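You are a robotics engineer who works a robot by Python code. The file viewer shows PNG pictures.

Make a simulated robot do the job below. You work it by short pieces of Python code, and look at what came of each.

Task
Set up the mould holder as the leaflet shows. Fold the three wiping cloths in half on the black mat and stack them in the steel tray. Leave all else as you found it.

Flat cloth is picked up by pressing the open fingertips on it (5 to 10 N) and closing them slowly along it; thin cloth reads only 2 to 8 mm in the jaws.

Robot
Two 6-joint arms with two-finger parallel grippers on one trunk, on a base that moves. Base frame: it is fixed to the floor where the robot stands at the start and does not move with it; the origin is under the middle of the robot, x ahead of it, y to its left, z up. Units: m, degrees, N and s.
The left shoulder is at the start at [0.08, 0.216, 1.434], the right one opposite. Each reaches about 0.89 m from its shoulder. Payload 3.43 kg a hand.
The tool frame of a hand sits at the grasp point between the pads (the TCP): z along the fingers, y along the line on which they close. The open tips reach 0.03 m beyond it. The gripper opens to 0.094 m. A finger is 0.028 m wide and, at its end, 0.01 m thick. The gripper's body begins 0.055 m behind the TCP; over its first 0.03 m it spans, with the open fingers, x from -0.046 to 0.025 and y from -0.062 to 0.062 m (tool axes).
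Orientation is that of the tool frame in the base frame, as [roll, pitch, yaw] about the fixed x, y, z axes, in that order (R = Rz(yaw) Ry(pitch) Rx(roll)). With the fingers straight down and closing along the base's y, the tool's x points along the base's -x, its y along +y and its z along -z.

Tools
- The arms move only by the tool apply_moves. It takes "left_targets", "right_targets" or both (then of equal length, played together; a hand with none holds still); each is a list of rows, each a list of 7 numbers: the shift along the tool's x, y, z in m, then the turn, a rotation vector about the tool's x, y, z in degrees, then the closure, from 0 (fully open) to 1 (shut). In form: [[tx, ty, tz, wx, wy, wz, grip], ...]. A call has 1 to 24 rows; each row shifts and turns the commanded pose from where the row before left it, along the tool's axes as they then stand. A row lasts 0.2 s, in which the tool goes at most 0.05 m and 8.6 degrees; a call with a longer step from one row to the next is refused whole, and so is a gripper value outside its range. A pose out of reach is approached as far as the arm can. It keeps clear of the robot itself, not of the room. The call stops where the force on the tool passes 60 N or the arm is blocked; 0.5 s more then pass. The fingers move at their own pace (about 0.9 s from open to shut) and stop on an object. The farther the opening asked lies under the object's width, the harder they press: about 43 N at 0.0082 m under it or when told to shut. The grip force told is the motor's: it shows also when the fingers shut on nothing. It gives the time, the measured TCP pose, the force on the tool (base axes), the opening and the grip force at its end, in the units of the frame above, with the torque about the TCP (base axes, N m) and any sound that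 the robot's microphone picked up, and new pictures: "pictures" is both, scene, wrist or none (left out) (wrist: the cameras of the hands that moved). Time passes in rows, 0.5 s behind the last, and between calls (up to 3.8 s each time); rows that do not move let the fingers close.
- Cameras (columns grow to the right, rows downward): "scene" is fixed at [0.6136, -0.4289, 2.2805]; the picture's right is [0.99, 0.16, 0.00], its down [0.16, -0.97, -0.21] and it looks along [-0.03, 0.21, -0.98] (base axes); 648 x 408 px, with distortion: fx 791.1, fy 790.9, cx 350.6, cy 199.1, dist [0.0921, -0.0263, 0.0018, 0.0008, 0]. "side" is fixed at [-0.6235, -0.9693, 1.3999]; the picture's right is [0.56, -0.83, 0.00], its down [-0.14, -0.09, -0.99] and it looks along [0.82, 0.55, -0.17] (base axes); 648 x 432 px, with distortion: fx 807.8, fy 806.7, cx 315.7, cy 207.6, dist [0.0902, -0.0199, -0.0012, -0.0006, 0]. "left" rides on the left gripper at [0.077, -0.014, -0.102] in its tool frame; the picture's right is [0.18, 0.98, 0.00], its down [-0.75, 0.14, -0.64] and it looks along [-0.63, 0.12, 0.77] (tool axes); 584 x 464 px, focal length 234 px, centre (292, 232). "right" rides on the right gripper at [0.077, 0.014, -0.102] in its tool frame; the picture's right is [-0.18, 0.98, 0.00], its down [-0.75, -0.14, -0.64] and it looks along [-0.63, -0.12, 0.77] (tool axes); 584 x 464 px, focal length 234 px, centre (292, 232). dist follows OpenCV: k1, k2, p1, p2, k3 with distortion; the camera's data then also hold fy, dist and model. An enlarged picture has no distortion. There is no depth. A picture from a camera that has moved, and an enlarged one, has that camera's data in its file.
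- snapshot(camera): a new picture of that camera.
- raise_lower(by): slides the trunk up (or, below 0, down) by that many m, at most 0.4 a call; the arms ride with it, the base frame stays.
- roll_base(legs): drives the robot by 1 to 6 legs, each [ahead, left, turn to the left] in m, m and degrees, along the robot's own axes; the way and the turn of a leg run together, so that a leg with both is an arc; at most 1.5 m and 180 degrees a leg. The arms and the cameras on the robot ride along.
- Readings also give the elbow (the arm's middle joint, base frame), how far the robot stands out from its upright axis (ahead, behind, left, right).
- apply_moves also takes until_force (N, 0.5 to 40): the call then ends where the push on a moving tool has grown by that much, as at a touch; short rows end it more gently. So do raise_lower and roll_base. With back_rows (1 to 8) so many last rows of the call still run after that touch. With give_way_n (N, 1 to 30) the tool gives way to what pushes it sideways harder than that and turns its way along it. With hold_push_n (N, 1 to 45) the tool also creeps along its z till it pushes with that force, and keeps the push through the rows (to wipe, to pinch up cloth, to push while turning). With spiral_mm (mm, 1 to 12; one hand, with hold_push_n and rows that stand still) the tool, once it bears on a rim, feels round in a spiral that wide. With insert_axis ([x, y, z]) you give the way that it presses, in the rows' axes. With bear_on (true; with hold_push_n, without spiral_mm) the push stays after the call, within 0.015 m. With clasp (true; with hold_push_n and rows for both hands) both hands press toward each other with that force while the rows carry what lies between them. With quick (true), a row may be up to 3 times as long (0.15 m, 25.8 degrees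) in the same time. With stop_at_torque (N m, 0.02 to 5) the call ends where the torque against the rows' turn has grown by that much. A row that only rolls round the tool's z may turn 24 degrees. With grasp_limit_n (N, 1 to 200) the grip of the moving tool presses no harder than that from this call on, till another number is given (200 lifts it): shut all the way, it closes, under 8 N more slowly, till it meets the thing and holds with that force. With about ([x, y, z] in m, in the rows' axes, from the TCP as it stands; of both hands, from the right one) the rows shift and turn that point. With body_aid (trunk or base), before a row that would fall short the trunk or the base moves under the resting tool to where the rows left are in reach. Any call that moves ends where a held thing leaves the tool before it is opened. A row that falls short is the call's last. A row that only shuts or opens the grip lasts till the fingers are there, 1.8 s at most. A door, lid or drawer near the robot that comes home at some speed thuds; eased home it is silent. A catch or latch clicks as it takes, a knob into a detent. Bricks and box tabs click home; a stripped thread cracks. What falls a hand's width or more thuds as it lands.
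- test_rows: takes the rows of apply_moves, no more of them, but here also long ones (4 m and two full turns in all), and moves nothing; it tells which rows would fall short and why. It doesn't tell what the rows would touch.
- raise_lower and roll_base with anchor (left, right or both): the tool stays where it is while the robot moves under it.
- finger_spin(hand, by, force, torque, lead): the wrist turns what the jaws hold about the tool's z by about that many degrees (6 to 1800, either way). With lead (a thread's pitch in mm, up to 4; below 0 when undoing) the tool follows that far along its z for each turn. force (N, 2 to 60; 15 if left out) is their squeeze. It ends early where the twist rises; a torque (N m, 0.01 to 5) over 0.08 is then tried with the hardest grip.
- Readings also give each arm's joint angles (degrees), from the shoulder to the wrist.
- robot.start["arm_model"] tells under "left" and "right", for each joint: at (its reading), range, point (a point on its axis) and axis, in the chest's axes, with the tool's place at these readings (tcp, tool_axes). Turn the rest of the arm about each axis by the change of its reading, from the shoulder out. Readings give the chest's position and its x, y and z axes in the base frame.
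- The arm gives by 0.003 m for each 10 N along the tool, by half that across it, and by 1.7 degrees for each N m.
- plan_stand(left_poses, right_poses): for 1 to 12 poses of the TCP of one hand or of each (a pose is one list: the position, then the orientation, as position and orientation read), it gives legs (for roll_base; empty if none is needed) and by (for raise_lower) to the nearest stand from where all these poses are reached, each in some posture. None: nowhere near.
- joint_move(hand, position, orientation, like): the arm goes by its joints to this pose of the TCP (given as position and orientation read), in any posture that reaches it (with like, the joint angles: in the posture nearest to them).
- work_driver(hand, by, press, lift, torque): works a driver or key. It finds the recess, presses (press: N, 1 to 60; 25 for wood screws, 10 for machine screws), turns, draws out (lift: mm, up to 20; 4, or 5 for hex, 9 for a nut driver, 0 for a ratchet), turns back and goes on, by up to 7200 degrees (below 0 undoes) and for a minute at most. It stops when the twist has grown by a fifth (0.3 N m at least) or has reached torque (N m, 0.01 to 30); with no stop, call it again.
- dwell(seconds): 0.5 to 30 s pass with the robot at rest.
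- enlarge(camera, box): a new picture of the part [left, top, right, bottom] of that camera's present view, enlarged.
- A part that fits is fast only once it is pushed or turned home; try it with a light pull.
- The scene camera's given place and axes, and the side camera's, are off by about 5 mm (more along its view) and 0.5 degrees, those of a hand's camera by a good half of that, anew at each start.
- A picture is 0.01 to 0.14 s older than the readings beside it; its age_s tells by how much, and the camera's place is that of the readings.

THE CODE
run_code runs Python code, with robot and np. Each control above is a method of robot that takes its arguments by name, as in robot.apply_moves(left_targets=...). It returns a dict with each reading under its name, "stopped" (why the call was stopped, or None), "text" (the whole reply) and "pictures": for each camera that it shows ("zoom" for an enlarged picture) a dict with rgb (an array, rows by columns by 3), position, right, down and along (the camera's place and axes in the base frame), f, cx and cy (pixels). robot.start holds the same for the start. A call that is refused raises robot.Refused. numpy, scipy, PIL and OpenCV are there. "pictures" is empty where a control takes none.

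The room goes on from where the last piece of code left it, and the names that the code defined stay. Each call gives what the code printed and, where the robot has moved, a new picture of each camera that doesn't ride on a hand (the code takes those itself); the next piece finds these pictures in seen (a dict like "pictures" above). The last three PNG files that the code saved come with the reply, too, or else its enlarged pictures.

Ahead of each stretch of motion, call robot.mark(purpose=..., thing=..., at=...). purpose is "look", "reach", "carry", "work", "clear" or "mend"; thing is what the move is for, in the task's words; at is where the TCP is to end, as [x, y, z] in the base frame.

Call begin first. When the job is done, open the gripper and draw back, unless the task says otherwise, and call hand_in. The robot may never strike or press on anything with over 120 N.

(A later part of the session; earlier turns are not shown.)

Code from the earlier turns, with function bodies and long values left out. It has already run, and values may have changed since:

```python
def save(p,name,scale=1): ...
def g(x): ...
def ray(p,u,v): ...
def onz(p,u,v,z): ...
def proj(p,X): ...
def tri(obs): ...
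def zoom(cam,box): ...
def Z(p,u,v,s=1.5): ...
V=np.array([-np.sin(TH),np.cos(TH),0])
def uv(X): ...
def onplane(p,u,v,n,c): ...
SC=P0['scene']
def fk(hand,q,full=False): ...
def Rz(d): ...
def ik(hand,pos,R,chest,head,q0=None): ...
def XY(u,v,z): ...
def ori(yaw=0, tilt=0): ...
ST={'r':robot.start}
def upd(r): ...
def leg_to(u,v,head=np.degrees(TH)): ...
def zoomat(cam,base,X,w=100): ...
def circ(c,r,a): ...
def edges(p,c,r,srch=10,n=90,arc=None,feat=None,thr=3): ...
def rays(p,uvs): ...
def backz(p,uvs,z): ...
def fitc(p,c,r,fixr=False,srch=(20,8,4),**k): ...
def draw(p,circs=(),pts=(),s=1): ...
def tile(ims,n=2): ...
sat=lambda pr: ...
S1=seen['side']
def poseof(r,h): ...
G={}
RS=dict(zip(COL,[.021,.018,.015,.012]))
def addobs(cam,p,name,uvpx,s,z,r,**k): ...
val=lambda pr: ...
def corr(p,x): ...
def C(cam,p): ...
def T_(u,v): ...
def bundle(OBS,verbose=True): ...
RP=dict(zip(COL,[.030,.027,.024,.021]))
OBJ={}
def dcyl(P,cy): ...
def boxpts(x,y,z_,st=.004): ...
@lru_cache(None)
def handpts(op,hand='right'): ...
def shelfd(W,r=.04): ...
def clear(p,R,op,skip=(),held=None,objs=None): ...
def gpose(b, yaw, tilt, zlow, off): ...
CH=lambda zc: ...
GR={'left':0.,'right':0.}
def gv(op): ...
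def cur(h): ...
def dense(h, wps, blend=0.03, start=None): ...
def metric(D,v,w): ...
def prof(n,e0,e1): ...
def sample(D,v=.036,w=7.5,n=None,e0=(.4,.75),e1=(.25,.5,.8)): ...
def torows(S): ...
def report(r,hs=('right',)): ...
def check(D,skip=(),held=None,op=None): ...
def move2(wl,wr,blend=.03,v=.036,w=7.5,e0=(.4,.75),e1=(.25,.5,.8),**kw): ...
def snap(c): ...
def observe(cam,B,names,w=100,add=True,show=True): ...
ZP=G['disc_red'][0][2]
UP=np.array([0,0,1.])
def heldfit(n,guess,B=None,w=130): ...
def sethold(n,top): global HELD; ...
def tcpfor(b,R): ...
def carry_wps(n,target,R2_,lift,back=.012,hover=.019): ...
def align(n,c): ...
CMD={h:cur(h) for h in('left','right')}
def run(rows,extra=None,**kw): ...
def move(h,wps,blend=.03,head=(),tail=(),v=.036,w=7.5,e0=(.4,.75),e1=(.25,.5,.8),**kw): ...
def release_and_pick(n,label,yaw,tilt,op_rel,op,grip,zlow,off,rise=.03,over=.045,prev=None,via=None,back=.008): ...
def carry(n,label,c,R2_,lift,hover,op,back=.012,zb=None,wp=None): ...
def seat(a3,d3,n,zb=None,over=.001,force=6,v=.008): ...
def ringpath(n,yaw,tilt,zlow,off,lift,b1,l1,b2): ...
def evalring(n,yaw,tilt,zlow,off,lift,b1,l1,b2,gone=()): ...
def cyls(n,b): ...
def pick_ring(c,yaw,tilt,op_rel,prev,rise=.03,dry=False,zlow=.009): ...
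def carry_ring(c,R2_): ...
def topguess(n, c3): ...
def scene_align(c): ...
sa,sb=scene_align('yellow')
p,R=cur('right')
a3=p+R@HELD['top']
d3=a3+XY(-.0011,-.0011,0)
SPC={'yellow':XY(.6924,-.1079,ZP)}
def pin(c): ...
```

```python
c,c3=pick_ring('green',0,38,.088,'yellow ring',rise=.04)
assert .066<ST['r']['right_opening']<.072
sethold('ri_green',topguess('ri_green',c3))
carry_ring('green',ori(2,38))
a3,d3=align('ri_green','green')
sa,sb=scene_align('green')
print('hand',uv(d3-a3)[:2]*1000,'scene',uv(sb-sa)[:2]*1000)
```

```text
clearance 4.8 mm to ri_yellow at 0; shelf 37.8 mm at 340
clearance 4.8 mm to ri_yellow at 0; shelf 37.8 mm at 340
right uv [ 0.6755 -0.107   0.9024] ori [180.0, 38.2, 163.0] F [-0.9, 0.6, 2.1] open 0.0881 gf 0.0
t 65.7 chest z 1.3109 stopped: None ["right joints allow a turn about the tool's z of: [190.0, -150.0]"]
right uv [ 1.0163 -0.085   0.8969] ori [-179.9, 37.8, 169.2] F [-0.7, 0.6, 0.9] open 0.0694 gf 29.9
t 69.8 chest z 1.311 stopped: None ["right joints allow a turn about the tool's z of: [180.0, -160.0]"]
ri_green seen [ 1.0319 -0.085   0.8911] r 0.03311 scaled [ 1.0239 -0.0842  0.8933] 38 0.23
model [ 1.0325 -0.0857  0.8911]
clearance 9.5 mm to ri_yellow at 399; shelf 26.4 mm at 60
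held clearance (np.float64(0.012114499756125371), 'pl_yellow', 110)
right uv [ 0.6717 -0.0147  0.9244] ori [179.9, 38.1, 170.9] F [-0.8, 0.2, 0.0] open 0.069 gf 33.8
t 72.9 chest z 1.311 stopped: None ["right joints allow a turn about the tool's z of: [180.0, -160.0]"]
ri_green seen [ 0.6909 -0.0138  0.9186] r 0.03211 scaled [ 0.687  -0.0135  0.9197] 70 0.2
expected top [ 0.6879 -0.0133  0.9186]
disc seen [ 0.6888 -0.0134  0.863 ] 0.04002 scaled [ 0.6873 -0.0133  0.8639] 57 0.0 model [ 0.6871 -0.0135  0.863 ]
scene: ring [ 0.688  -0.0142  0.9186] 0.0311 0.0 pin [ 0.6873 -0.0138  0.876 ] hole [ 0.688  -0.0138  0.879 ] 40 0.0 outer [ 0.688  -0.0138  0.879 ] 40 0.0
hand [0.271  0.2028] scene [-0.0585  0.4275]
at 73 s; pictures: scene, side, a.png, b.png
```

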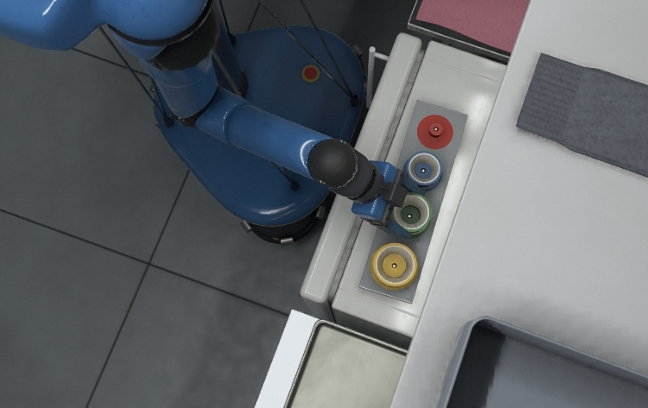

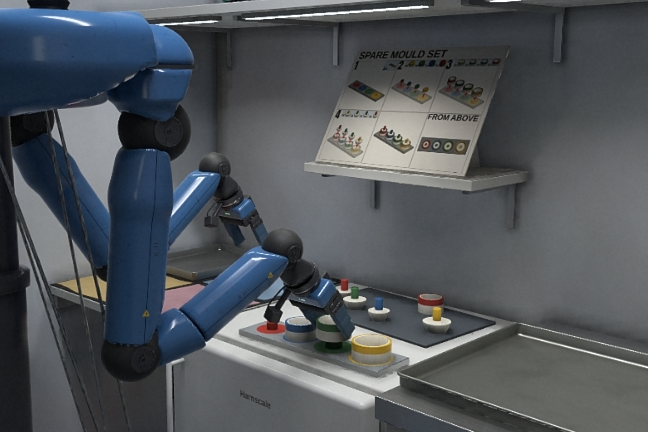

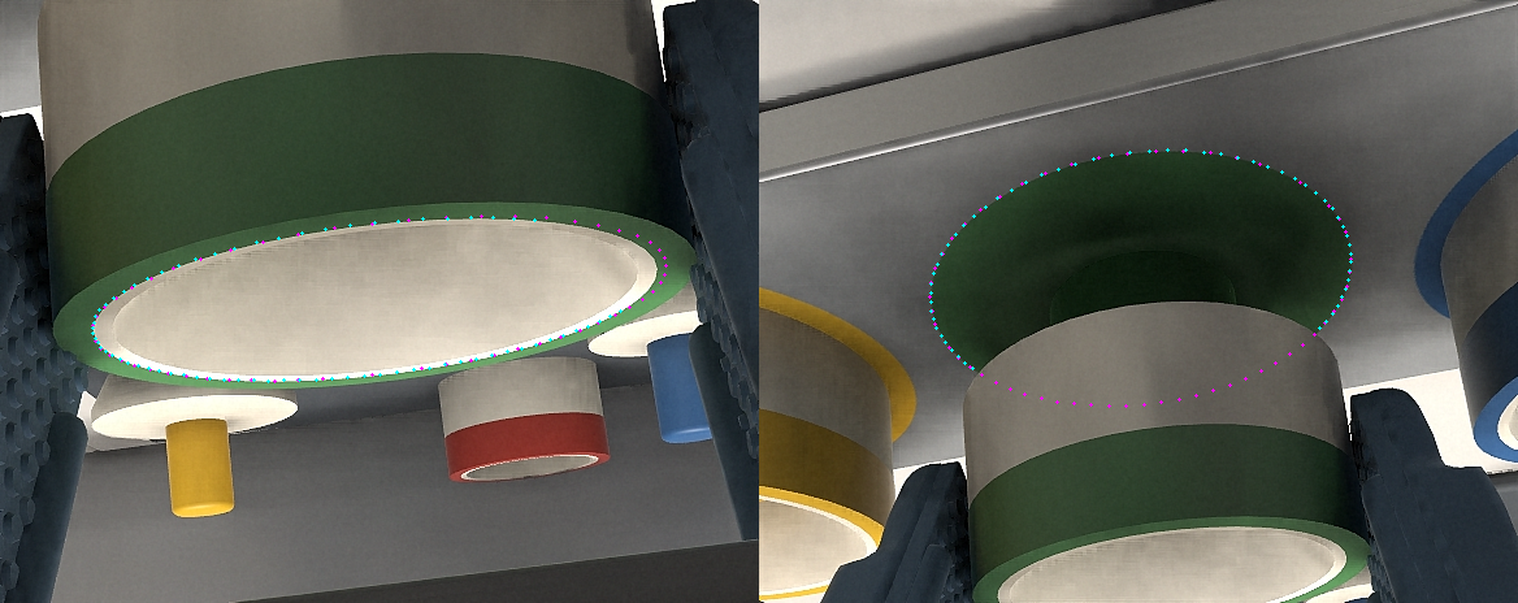

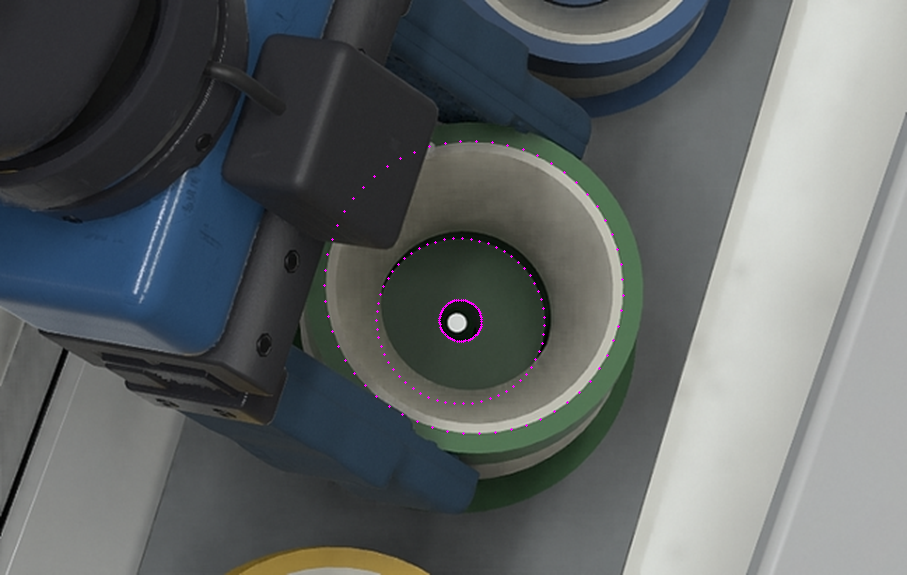

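```python
p,R=cur('right');a3=p+R@HELD['top'];d3=a3+XY(-.0002,.0003,0)
h=seat(a3,d3,'ri_green',over=.001);assert h<1.2
OBJ['ri_green']=pin('green')
for yw in (5,12,18): pick_ring('red',yw,37,.078,'green ring',dry=True,rise=.04)
for yw in (3,6,12,18):
    p_,R_=gpose(pin('red'),yw,37,.009,.009);print(yw,clear(p_,R_,.068,['ri_red']))
```

```text
shift [-0.2  0.3  0. ] down -22.67015652875304
right uv [ 0.6719 -0.0141  0.9031] ori [179.9, 38.1, 170.9] F [-0.1, 0.9, 2.1] open 0.069 gf 34.1
t 74.8 chest z 1.3109 stopped: stopped in row 4 (right hand): the force on the tool changed by as much as was asked; the commanded pose now lies on the row's line, as far along as the tool got ["right joints allow a turn about the tool's z of: [180.0, -160.0]", "stopped in row 4 (right hand): the force on the tool changed by as much as was asked; the commanded pose now lies on the row's line, as far along as the tool got"]
bottom above seat (mm) 0.3701565287530517
clearance 3.7 mm to ri_green at 0; shelf 31.0 mm at 340
clearance 3.7 mm to ri_green at 0; shelf 31.0 mm at 340
clearance 3.7 mm to ri_green at 0; shelf 29.5 mm at 340
clearance 3.7 mm to ri_green at 0; shelf 29.5 mm at 340
clearance 3.7 mm to ri_green at 0; shelf 27.5 mm at 340
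clearance 3.7 mm to ri_green at 0; shelf 27.5 mm at 340
3 (np.float64(0.00646051684969972), 'ri_blue', np.float64(0.33537144583276257))
6 (np.float64(0.005372885940167108), 'ri_blue', np.float64(0.3348188999176237))
12 (np.float64(0.002205849922317101), 'ri_blue', np.float64(0.3326168671714542))
18 (np.float64(-0.00044068361191332284), 'ri_blue', np.float64(0.3289757100639085))
at 75 s; pictures: scene, side
```

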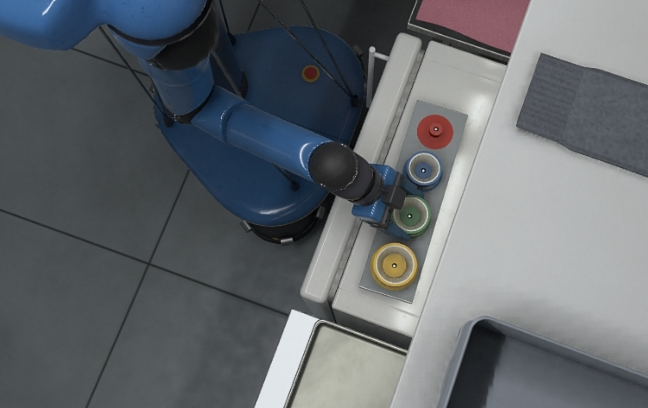

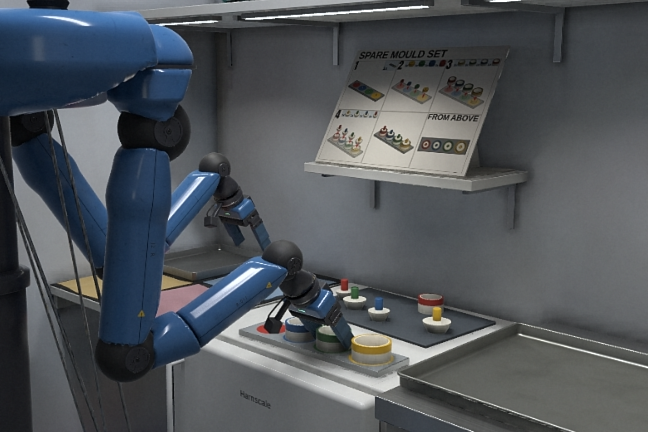

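```python
for yw in (6,12,18):
    p_,R_=gpose(OBJ['ri_red'],yw,37,.009,.009);print(yw,clear(p_,R_,.069,['ri_red']))
p_,R_=gpose(OBJ['ri_red'],12,37,.009,.009);assert clear(p_,R_,.069,['ri_red'])[0]>.008
c,c3=pick_ring('red',12,37,.078,'green ring',rise=.04)
assert .054<ST['r']['right_opening']<.060
sethold('ri_red',topguess('ri_red',c3))
carry_ring('red',ori(2,37))
sa,sb=scene_align('red')
print('scene',uv(sb-sa)[:2]*1000)
save(zoomat('side',S1,pin('blue')+UP*.02,130),'a.png',1.2)
```

```text
6 (np.float64(0.015995377656543377), 'pl_blue', np.float64(0.06307308156466243))
12 (np.float64(0.029547024436297066), 'pl_blue', np.float64(0.06301842994755152))
18 (np.float64(0.03969862914139042), 'pl_yellow', np.float64(0.06300984513763666))
clearance 3.7 mm to ri_green at 0; shelf 29.5 mm at 340
clearance 3.7 mm to ri_green at 0; shelf 29.5 mm at 340
right uv [ 0.6713 -0.0145  0.9024] ori [179.9, 38.0, 170.9] F [-0.1, 1.0, 1.2] open 0.0779 gf 0.0
t 76.1 chest z 1.311 stopped: None ["right joints allow a turn about the tool's z of: [180.0, -160.0]"]
right uv [1.0208 0.0073 0.8986] ori [179.7, 37.0, -179.3] F [-0.7, 1.4, 2.0] open 0.0564 gf 29.7
t 80.3 chest z 1.311 stopped: None ["right joints allow a turn about the tool's z of: [190.0, -150.0]"]
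ri_red seen [1.0383 0.011  0.8911] r 0.02523 scaled [1.037  0.0108 0.8914] 51 0.0
model [1.0369 0.0102 0.8911]
clearance 11.8 mm to ri_blue at 390; shelf 16.7 mm at 60
held clearance (np.float64(0.012154947224164589), 'pl_blue', 140)
right uv [0.6611 0.1564 0.9264] ori [179.8, 37.0, 171.1] F [-1.4, 1.3, 0.8] open 0.0564 gf 29.5
t 83.8 chest z 1.311 stopped: None ["right joints allow a turn about the tool's z of: [150.0, -190.0]"]
scene: ring [0.6776 0.1568 0.9189] 0.0251 0.0 pin [0.6782 0.1576 0.876 ] hole [0.6784 0.157  0.879 ] 40 0.0 outer [0.6784 0.1569 0.879 ] 40 0.0
scene [0.7441 0.1877]
at 84 s; pictures: scene, side, b.png, a.png
```

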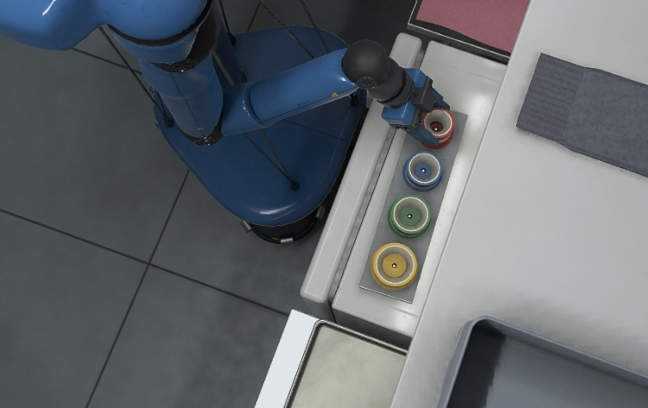

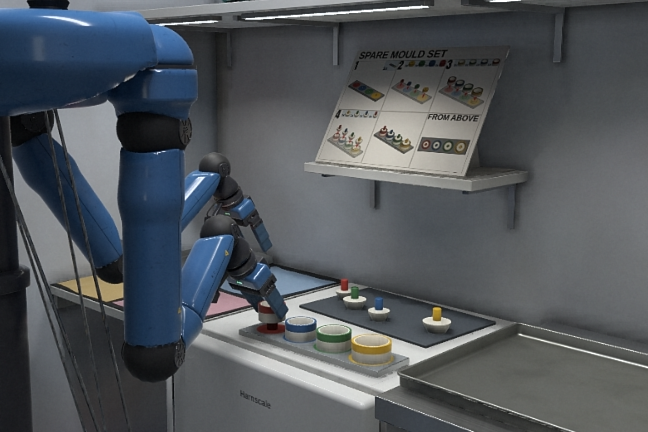

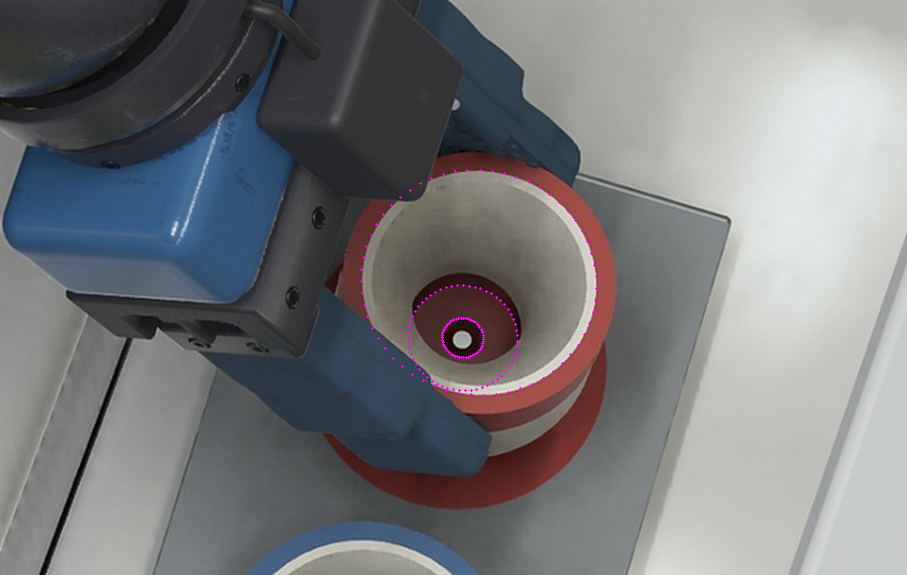

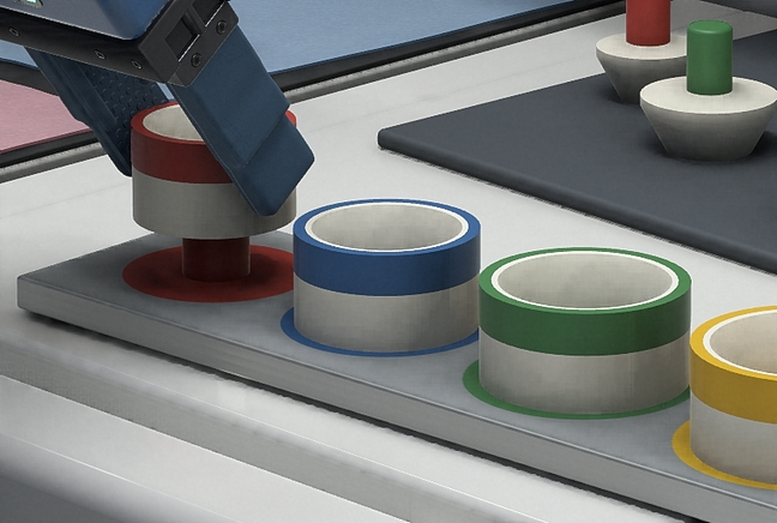

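```python
p,R=cur('right');a3=p+R@HELD['top'];d3=a3+XY(.0005,.0002,0)
h=seat(a3,d3,'ri_red',over=.001);assert h<1.2
OBJ['ri_red']=pin('red')
G['pl_blue'][1]=.024
def pick_plug(c,yaw,tilt,op_rel,prev,rise):
    n='pl_'+c
    c_,c3=release_and_pick(n,c+' plug',yaw,tilt,op_rel,.032,.009,.027,.008,rise=rise,over=.035,prev=prev,back=.012)
    assert .012<ST['r']['right_opening']<.018
    t=topguess(n,c3);p,R=cur('right');t=t-R[:,1]*((t-p)@R[:,1]);sethold(n,t)
def carry_plug(c,R2_):
    n='pl_'+c;tg=pin(c)+UP*.016;p,R=cur('right');R=CMD['right'][1];ph=tcpfor(tg+UP*.024,R2_);d=ph-p;d[2]=0;L=np.linalg.norm(d);d/=L
    wp=[(p+UP*.035+d*.008,R),(p+UP*.06+d*.05,None),(ph+UP*.016-d*.025,R2_),(ph,R2_)]
    carry(n,c+' plug',c,R2_,0,0,.016,zb=tg[2],wp=wp)
def plug_align(c):
    n='pl_'+c;p,R=cur('right');t=p+R@HELD['top'];B=snap('right');a,a3,im1=heldfit(n,t,B,w=190)
    zz=zoomat('scene',SC,pin(c)+UP*.04,108);q=C('scene',zz)
    s,rs,E,res=fitc(q,t,RP[c],feat=lambda pr:pr.min(1),srch=(8,4,3),thr=2,fixr=True)
    print('expected',uv(t),'scene',uv(s),len(E),round(res,2),'ring',uv(pin(c)))
    save(tile([im1,draw(q,[(s,rs)],E)]),'a.png',1.2);return t,a3,s
pick_plug('red',8,34,.068,'red ring',.04)
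carry_plug('red',ori(8,34))
t,a3,s=plug_align('red')
```

```text
shift [0.5 0.2 0. ] down -22.88271774447881
right uv [0.6608 0.156  0.9047] ori [179.7, 37.0, 171.0] F [0.1, 0.6, 3.4] open 0.0564 gf 29.9
t 85.0 chest z 1.311 stopped: None ["right joints allow a turn about the tool's z of: [140.0, -190.0]"]
bottom above seat (mm) 0.18271774447886635
right uv [0.6609 0.156  0.9036] ori [179.7, 37.0, 171.0] F [-0.4, 0.2, 1.7] open 0.0677 gf 0.0
t 85.9 chest z 1.311 stopped: None ["right joints allow a turn about the tool's z of: [140.0, -190.0]"]
clearance 4.5 mm to ri_red at 0; shelf 49.9 mm at 370
right uv [0.9531 0.2132 0.9158] ori [-179.9, 33.8, 177.2] F [-1.0, 0.9, 2.4] open 0.0163 gf 32.1
t 89.7 chest z 1.311 stopped: None ["right joints allow a turn about the tool's z of: [160.0, -180.0]"]
pl_red seen [0.9653 0.2153 0.8788] r 0.02101 scaled [0.9652 0.2153 0.8789] 30 0.17
model [0.9659 0.2151 0.8788]
clearance 28.1 mm to pl_green at 0; shelf 46.2 mm at 40
held clearance (np.float64(0.009995745291862673), 'ri_red', 390)
right uv [0.6652 0.155  0.9619] ori [-179.9, 34.0, 177.1] F [0.3, 1.7, 0.3] open 0.0163 gf 32.0
t 92.6 chest z 1.311 stopped: None ["right joints allow a turn about the tool's z of: [160.0, -180.0]"]
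pl_red seen [0.674  0.1597 0.925 ] r 0.02112 scaled [0.6731 0.1597 0.9255] 5 0.05
expected [0.6781 0.1567 0.925 ] scene [0.6785 0.1553 0.925 ] 38 0.06 ring [0.6784 0.157  0.863 ]
at 93 s; pictures: scene, side, b.png, a.png
```

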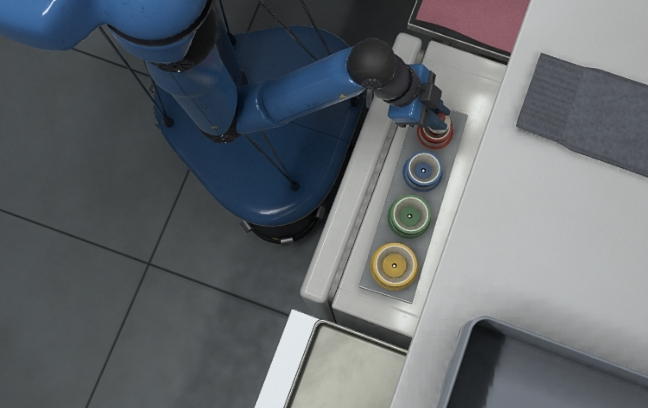

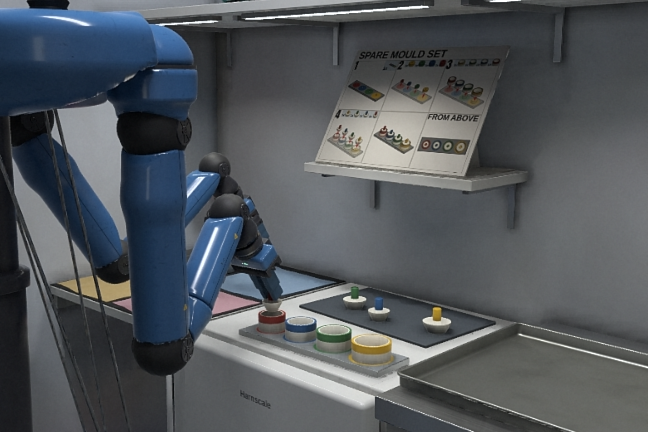

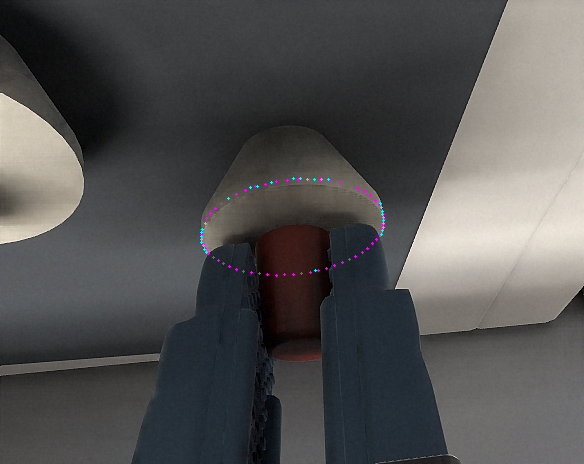

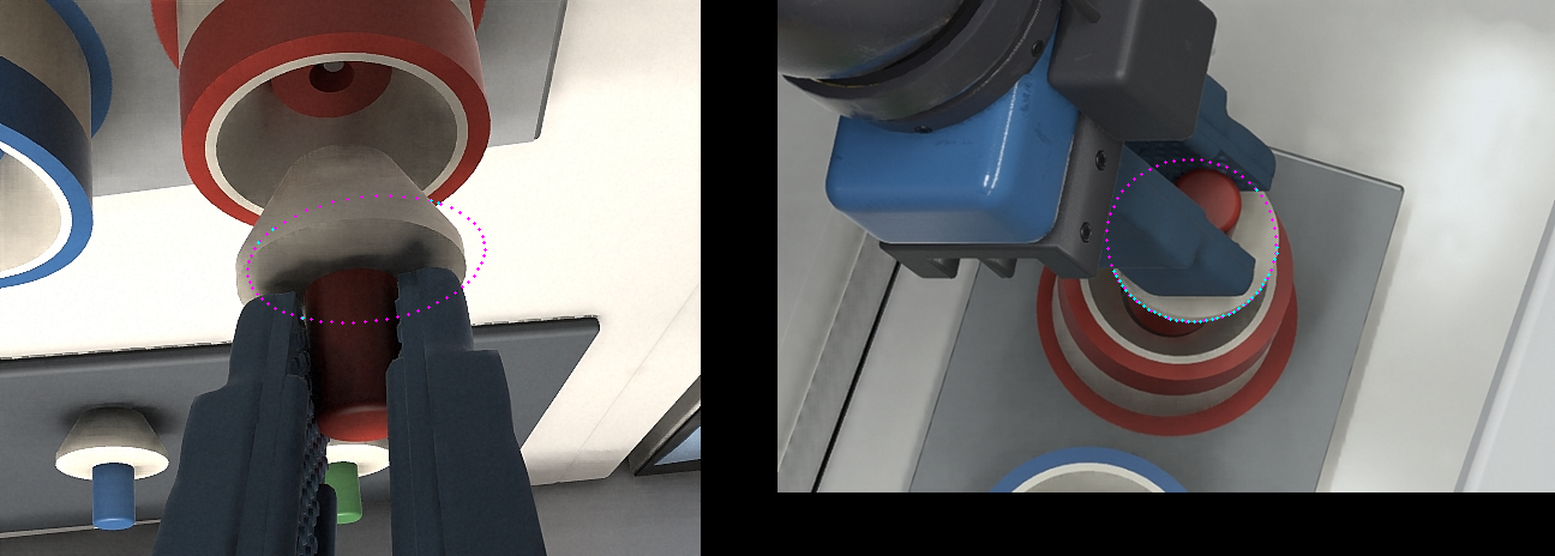

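```python
h=seat(t,pin('red')+V*.0003,'pl_red',zb=ZP+.016,over=.001)
save(zoomat('side',S1,pin('red')+UP*.03,108),'b.png',1.2)
save(g(zoomat('right',C('right',snap('right')),pin('red')+UP*.03,200)),'a.png',1.3)
```

```text
shift [0.3494 0.5771 0.    ] down -25.001703639482397
right uv [0.6647 0.1555 0.9378] ori [-179.9, 34.2, 177.2] F [0.9, 0.1, 4.1] open 0.0163 gf 32.2
t 94.1 chest z 1.3111 stopped: None ["right joints allow a turn about the tool's z of: [150.0, -180.0]"]
bottom above seat (mm) -0.0982963605177245
at 94 s; pictures: scene, side, b.png, a.png
```

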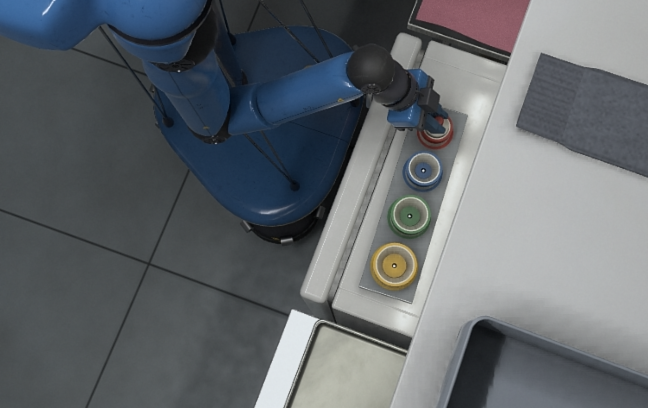

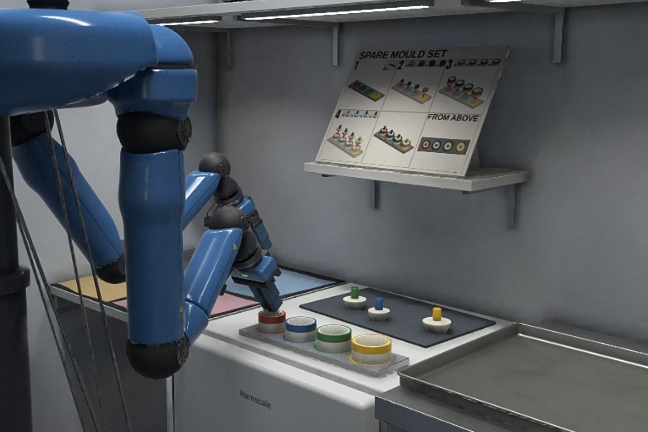

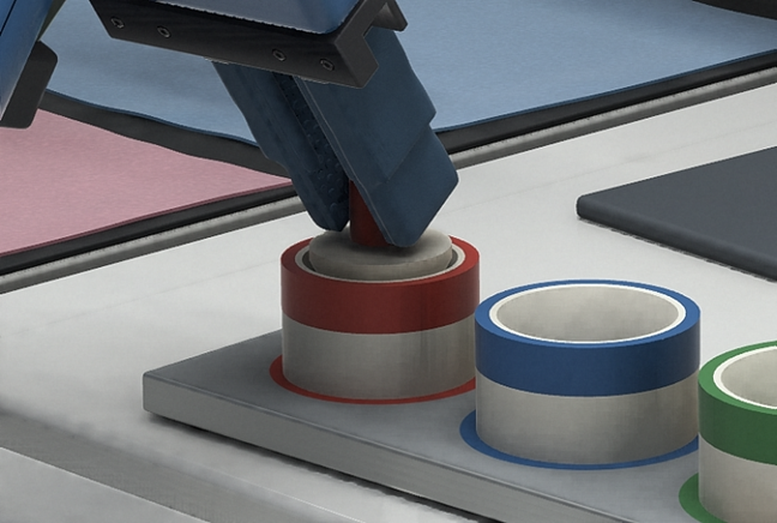

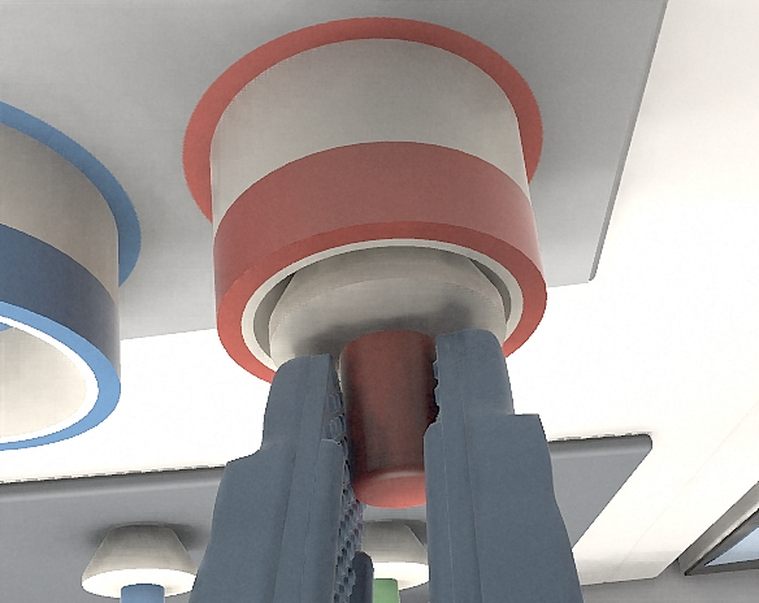

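```python
OBJ['pl_red']=pin('red')+UP*.016
def pick_plug(c,yaw,tilt,op_rel,prev,rise):
    n='pl_'+c
    c_,c3=release_and_pick(n,c+' plug',yaw,tilt,op_rel,.032,.009,.027,.008,rise=rise,over=.04,prev=prev,back=.012)
    assert .012<ST['r']['right_opening']<.018
    t=G[n][0].copy();p,R=cur('right');t=t-R[:,1]*((t-p)@R[:,1]);sethold(n,t)
def plug_align(c):
    n='pl_'+c;p,R=cur('right');t=p+R@HELD['top']
    zz=zoomat('scene',SC,pin(c)+UP*.04,108);q=C('scene',zz)
    s,rs,E,res=fitc(q,t-UP*.002,RP[c],feat=lambda pr:pr.min(1),srch=(8,4,3),thr=2,fixr=True)
    print('expected',uv(t),'scene',uv(s),len(E),round(res,2),'ring',uv(pin(c)))
    save(draw(q,[(s,rs)],E),'a.png',1.2);return t,s,res
pick_plug('green',4,34,.032,'red plug',.03)
carry_plug('green',ori(0,34))
t,s,res=plug_align('green')
assert np.linalg.norm((s-t)[:2])<.002
m=(t+s)/2;m[2]=t[2]
h=seat(m,pin('green'),'pl_green',zb=ZP+.016,over=.001)
save(zoomat('scene',SC,pin('red')+UP*.04,108),'b.png',1.2)
save(g(zoomat('right',C('right',snap('right')),pin('green')+UP*.03,200)),'c.png',1.3)
```

```text
right uv [0.6649 0.1555 0.9362] ori [-179.9, 34.2, 177.2] F [0.1, -0.2, 1.4] open 0.0323 gf 0.1
t 94.6 chest z 1.3109 stopped: None ["right joints allow a turn about the tool's z of: [150.0, -180.0]"]
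clearance 2.5 mm to pl_red at 0; shelf 79.9 mm at 360
right uv [0.917  0.1481 0.9164] ori [179.9, 33.7, 172.6] F [-1.0, 1.0, 1.7] open 0.0167 gf 33.9
t 98.1 chest z 1.311 stopped: None ["right joints allow a turn about the tool's z of: [160.0, -180.0]"]
pl_green seen [0.9314 0.1492 0.8788] r 0.02716 scaled [0.9305 0.1493 0.8794] 44 0.06
model [0.9302 0.1494 0.8788]
clearance 32.8 mm to ri_green at 399; shelf 77.0 mm at 40
held clearance (np.float64(0.009917343646317828), 'ri_green', 390)
right uv [ 0.6742 -0.0137  0.962 ] ori [-179.9, 34.2, 169.0] F [0.2, 0.7, 0.5] open 0.0167 gf 33.0
t 101.0 chest z 1.311 stopped: None ["right joints allow a turn about the tool's z of: [170.0, -160.0]"]
expected [ 0.6878 -0.0138  0.9245] scene [ 0.6878 -0.0139  0.9225] 48 0.08 ring [ 0.6879 -0.0137  0.863 ]
shift [0.1144 0.1438 0.    ] down -24.572666299019108
right uv [ 0.6738 -0.0135  0.9384] ori [-179.9, 34.2, 169.1] F [0.4, 1.1, 2.5] open 0.0167 gf 33.0
t 102.3 chest z 1.3111 stopped: None ["right joints allow a turn about the tool's z of: [180.0, -160.0]"]
bottom above seat (mm) -0.02733370098095822
at 102 s; pictures: scene, side, a.png, b.png, c.png
```

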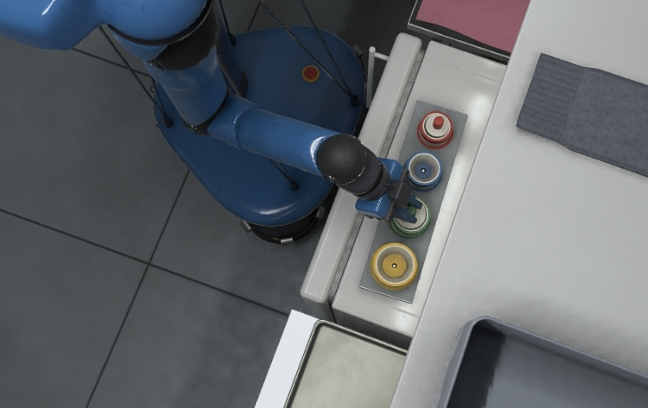

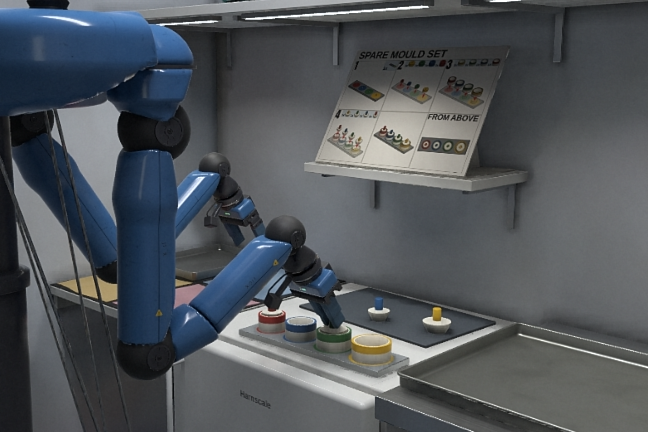

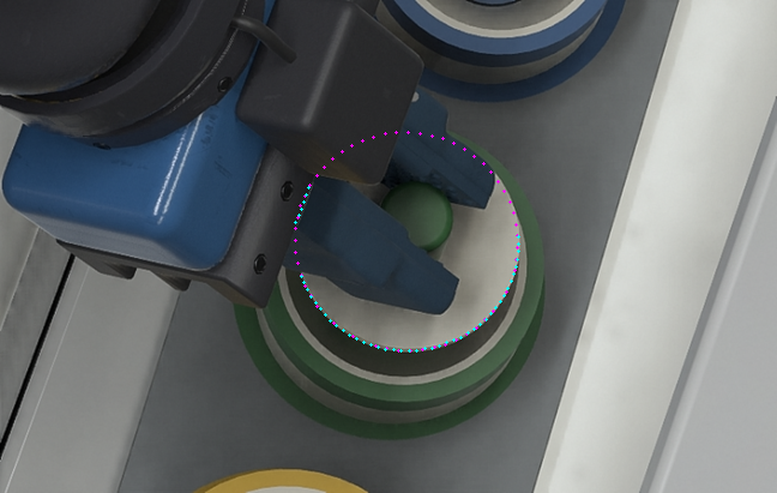

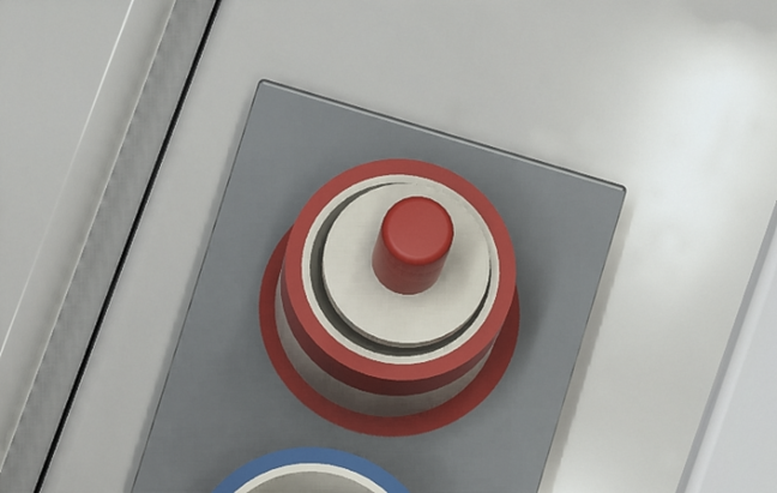

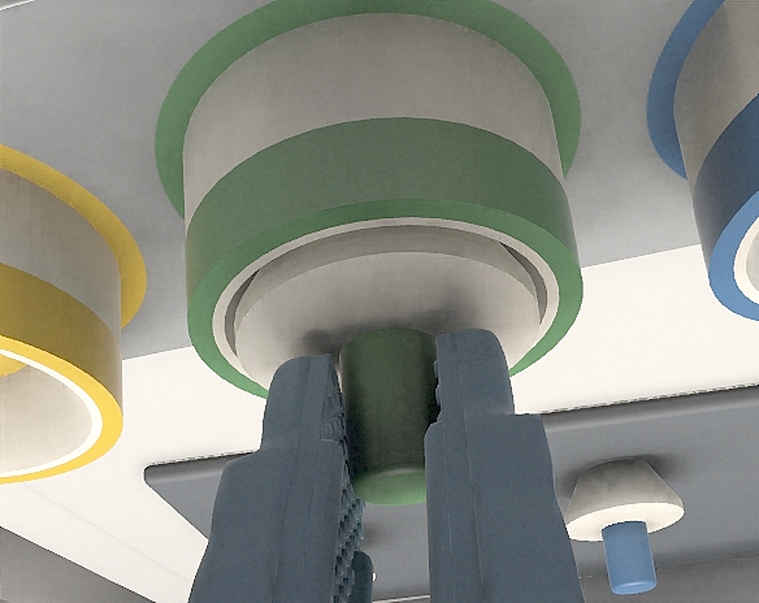

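```python
OBJ['pl_green']=pin('green')+UP*.016
o=observe('side',S1,['pl_blue','pl_yellow'],add=False,show=False)
assert all(np.linalg.norm(o[n][0]-G[n][0])<.002 for n in o)
def release_and_pick(n,label,yaw,tilt,op_rel,op,grip,zlow,off,rise=.03,over=.045,prev=None,via=None,back=.008):
    p,R=cur('right');pg,Rg=gpose(OBJ[n],yaw,tilt,zlow,off);d=pg-p;d[2]=0;d/=np.linalg.norm(d)
    wp=[(p+UP*rise,R,gv(op_rel))]+(via or [])+[(pg+UP*over-d*back,Rg,gv(op)),(pg,Rg,gv(op))]
    g0=GR['right'];GR['right']=gv(op_rel);D=dense('right',wp,.025);GR['right']=g0
    a,s=check(D,[n]);assert a>.002 and s>.008
    robot.mark(purpose='clear',thing=prev,at=(p+UP*rise).tolist())
    r=run({'right':[[0,0,0,0,0,0,gv(op_rel)]]})
    robot.mark(purpose='reach',thing=label,at=pg.tolist())
    r=move('right',wp,blend=.025,tail=[gv(grip)],e1=(.2,.4,.6,.8));assert not r['stopped']
    return None,None
def do_plug(c,yaw,yaw2,prev):
    pick_plug(c,yaw,34,.032,prev,.03)
    carry_plug(c,ori(yaw2,34))
    t,s,res=plug_align(c)
    assert np.linalg.norm((s-t)[:2])<.002
    m=(t+s)/2;m[2]=t[2]
    h=seat(m,pin(c),'pl_'+c,zb=ZP+.016,over=.001);assert h<1.2
    OBJ['pl_'+c]=pin(c)+UP*.016
    save(g(zoomat('right',C('right',snap('right')),pin(c)+UP*.03,200)),'c.png',1.3)
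do_plug('blue',0,0,'green plug')
```

```text
pl_blue d(mm) [-0.2 -0.1] r 0.024 0.024 80 0.01
pl_yellow d(mm) [-0.4 -0.2] r 0.03 0.0299 82 0.01
clearance 4.7 mm to pl_green at 0; shelf 107.3 mm at 360
right uv [ 0.674  -0.0135  0.9368] ori [-179.9, 34.2, 169.1] F [0.3, 1.1, 1.6] open 0.0316 gf 0.0
t 103.0 chest z 1.3109 stopped: None ["right joints allow a turn about the tool's z of: [180.0, -160.0]"]
right uv [0.8866 0.0492 0.9154] ori [-179.8, 33.9, 169.1] F [-0.3, 0.5, 0.9] open 0.0167 gf 32.3
t 106.3 chest z 1.311 stopped: None ["right joints allow a turn about the tool's z of: [170.0, -170.0]"]
clearance 31.8 mm to ri_blue at 399; shelf 106.7 mm at 40
held clearance (np.float64(0.00908412736949174), 'ri_blue', 390)
right uv [0.669  0.0741 0.9618] ori [-179.8, 34.0, 169.1] F [-0.7, 0.0, 1.1] open 0.0167 gf 31.5
t 108.7 chest z 1.311 stopped: None ["right joints allow a turn about the tool's z of: [160.0, -180.0]"]
expected [0.6826 0.074  0.9253] scene [0.6829 0.0733 0.9233] 39 0.06 ring [0.6828 0.0747 0.863 ]
shift [0.0946 1.036  0.    ] down -25.2828502325978
right uv [0.6694 0.0748 0.9374] ori [-179.9, 34.0, 169.0] F [0.0, 1.0, 2.6] open 0.0167 gf 31.4
t 110.0 chest z 1.311 stopped: None ["right joints allow a turn about the tool's z of: [160.0, -180.0]"]
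bottom above seat (mm) -0.1171497674020694
at 110 s; pictures: scene, side, a.png, c.png
```

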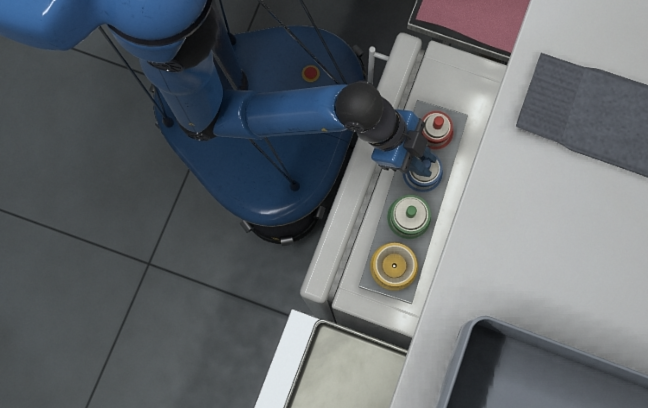

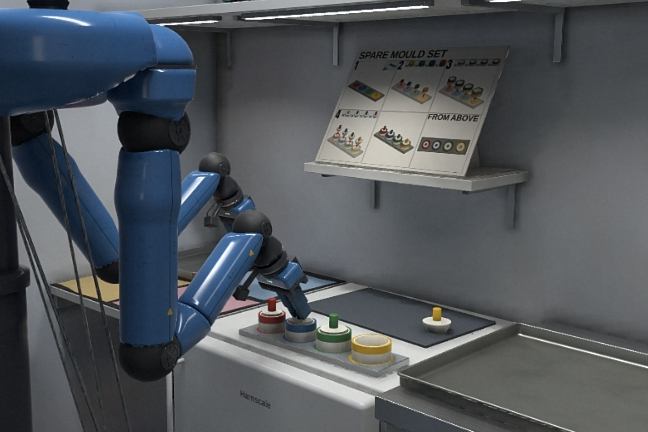

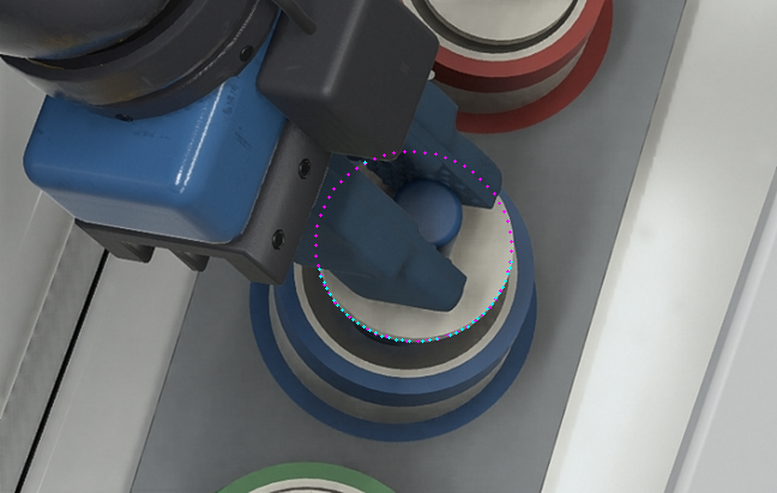

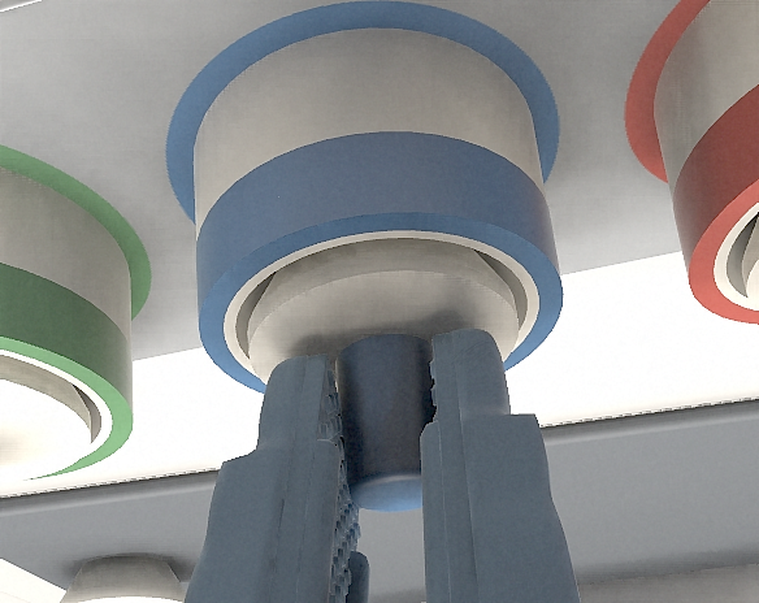

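```python
do_plug('yellow',-8,-12,'blue plug')
L2=snap('left');save(L2,'a.png',2)
ZC2=zoom('side',[40,220,350,345]);save(g(ZC2),'b.png',2)
```

```text
clearance 3.7 mm to pl_blue at 0; shelf 79.9 mm at 370
right uv [0.6693 0.0747 0.9359] ori [-179.9, 34.0, 169.0] F [-0.5, 1.1, 0.8] open 0.0316 gf 0.2
t 110.7 chest z 1.3109 stopped: None ["right joints allow a turn about the tool's z of: [160.0, -180.0]"]
right uv [ 0.9149 -0.0855  0.9156] ori [179.8, 33.8, 161.1] F [-0.9, 1.6, 0.8] open 0.0167 gf 32.4
t 114.3 chest z 1.311 stopped: None ["right joints allow a turn about the tool's z of: [170.0, -170.0]"]
clearance 32.0 mm to ri_yellow at 399; shelf 79.7 mm at 40
held clearance (np.float64(0.009249726771514505), 'ri_yellow', 390)
right uv [ 0.6792 -0.1048  0.9616] ori [179.9, 34.2, 156.9] F [0.5, 0.7, 0.6] open 0.0167 gf 32.2
t 116.6 chest z 1.311 stopped: None ["right joints allow a turn about the tool's z of: [180.0, -160.0]"]
expected [ 0.6923 -0.1076  0.9249] scene [ 0.6924 -0.1075  0.9229] 58 0.06 ring [ 0.6924 -0.1079  0.863 ]
shift [ 0.0476 -0.3744  0.    ] down -24.94822424069254
right uv [ 0.6792 -0.1053  0.9376] ori [180.0, 34.3, 156.9] F [-0.2, 1.0, 3.8] open 0.0167 gf 32.3
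t 117.9 chest z 1.311 stopped: None ["right joints allow a turn about the tool's z of: [180.0, -160.0]"]
bottom above seat (mm) -0.05177575930759293
at 118 s; pictures: scene, side, c.png, a.png, b.png
```

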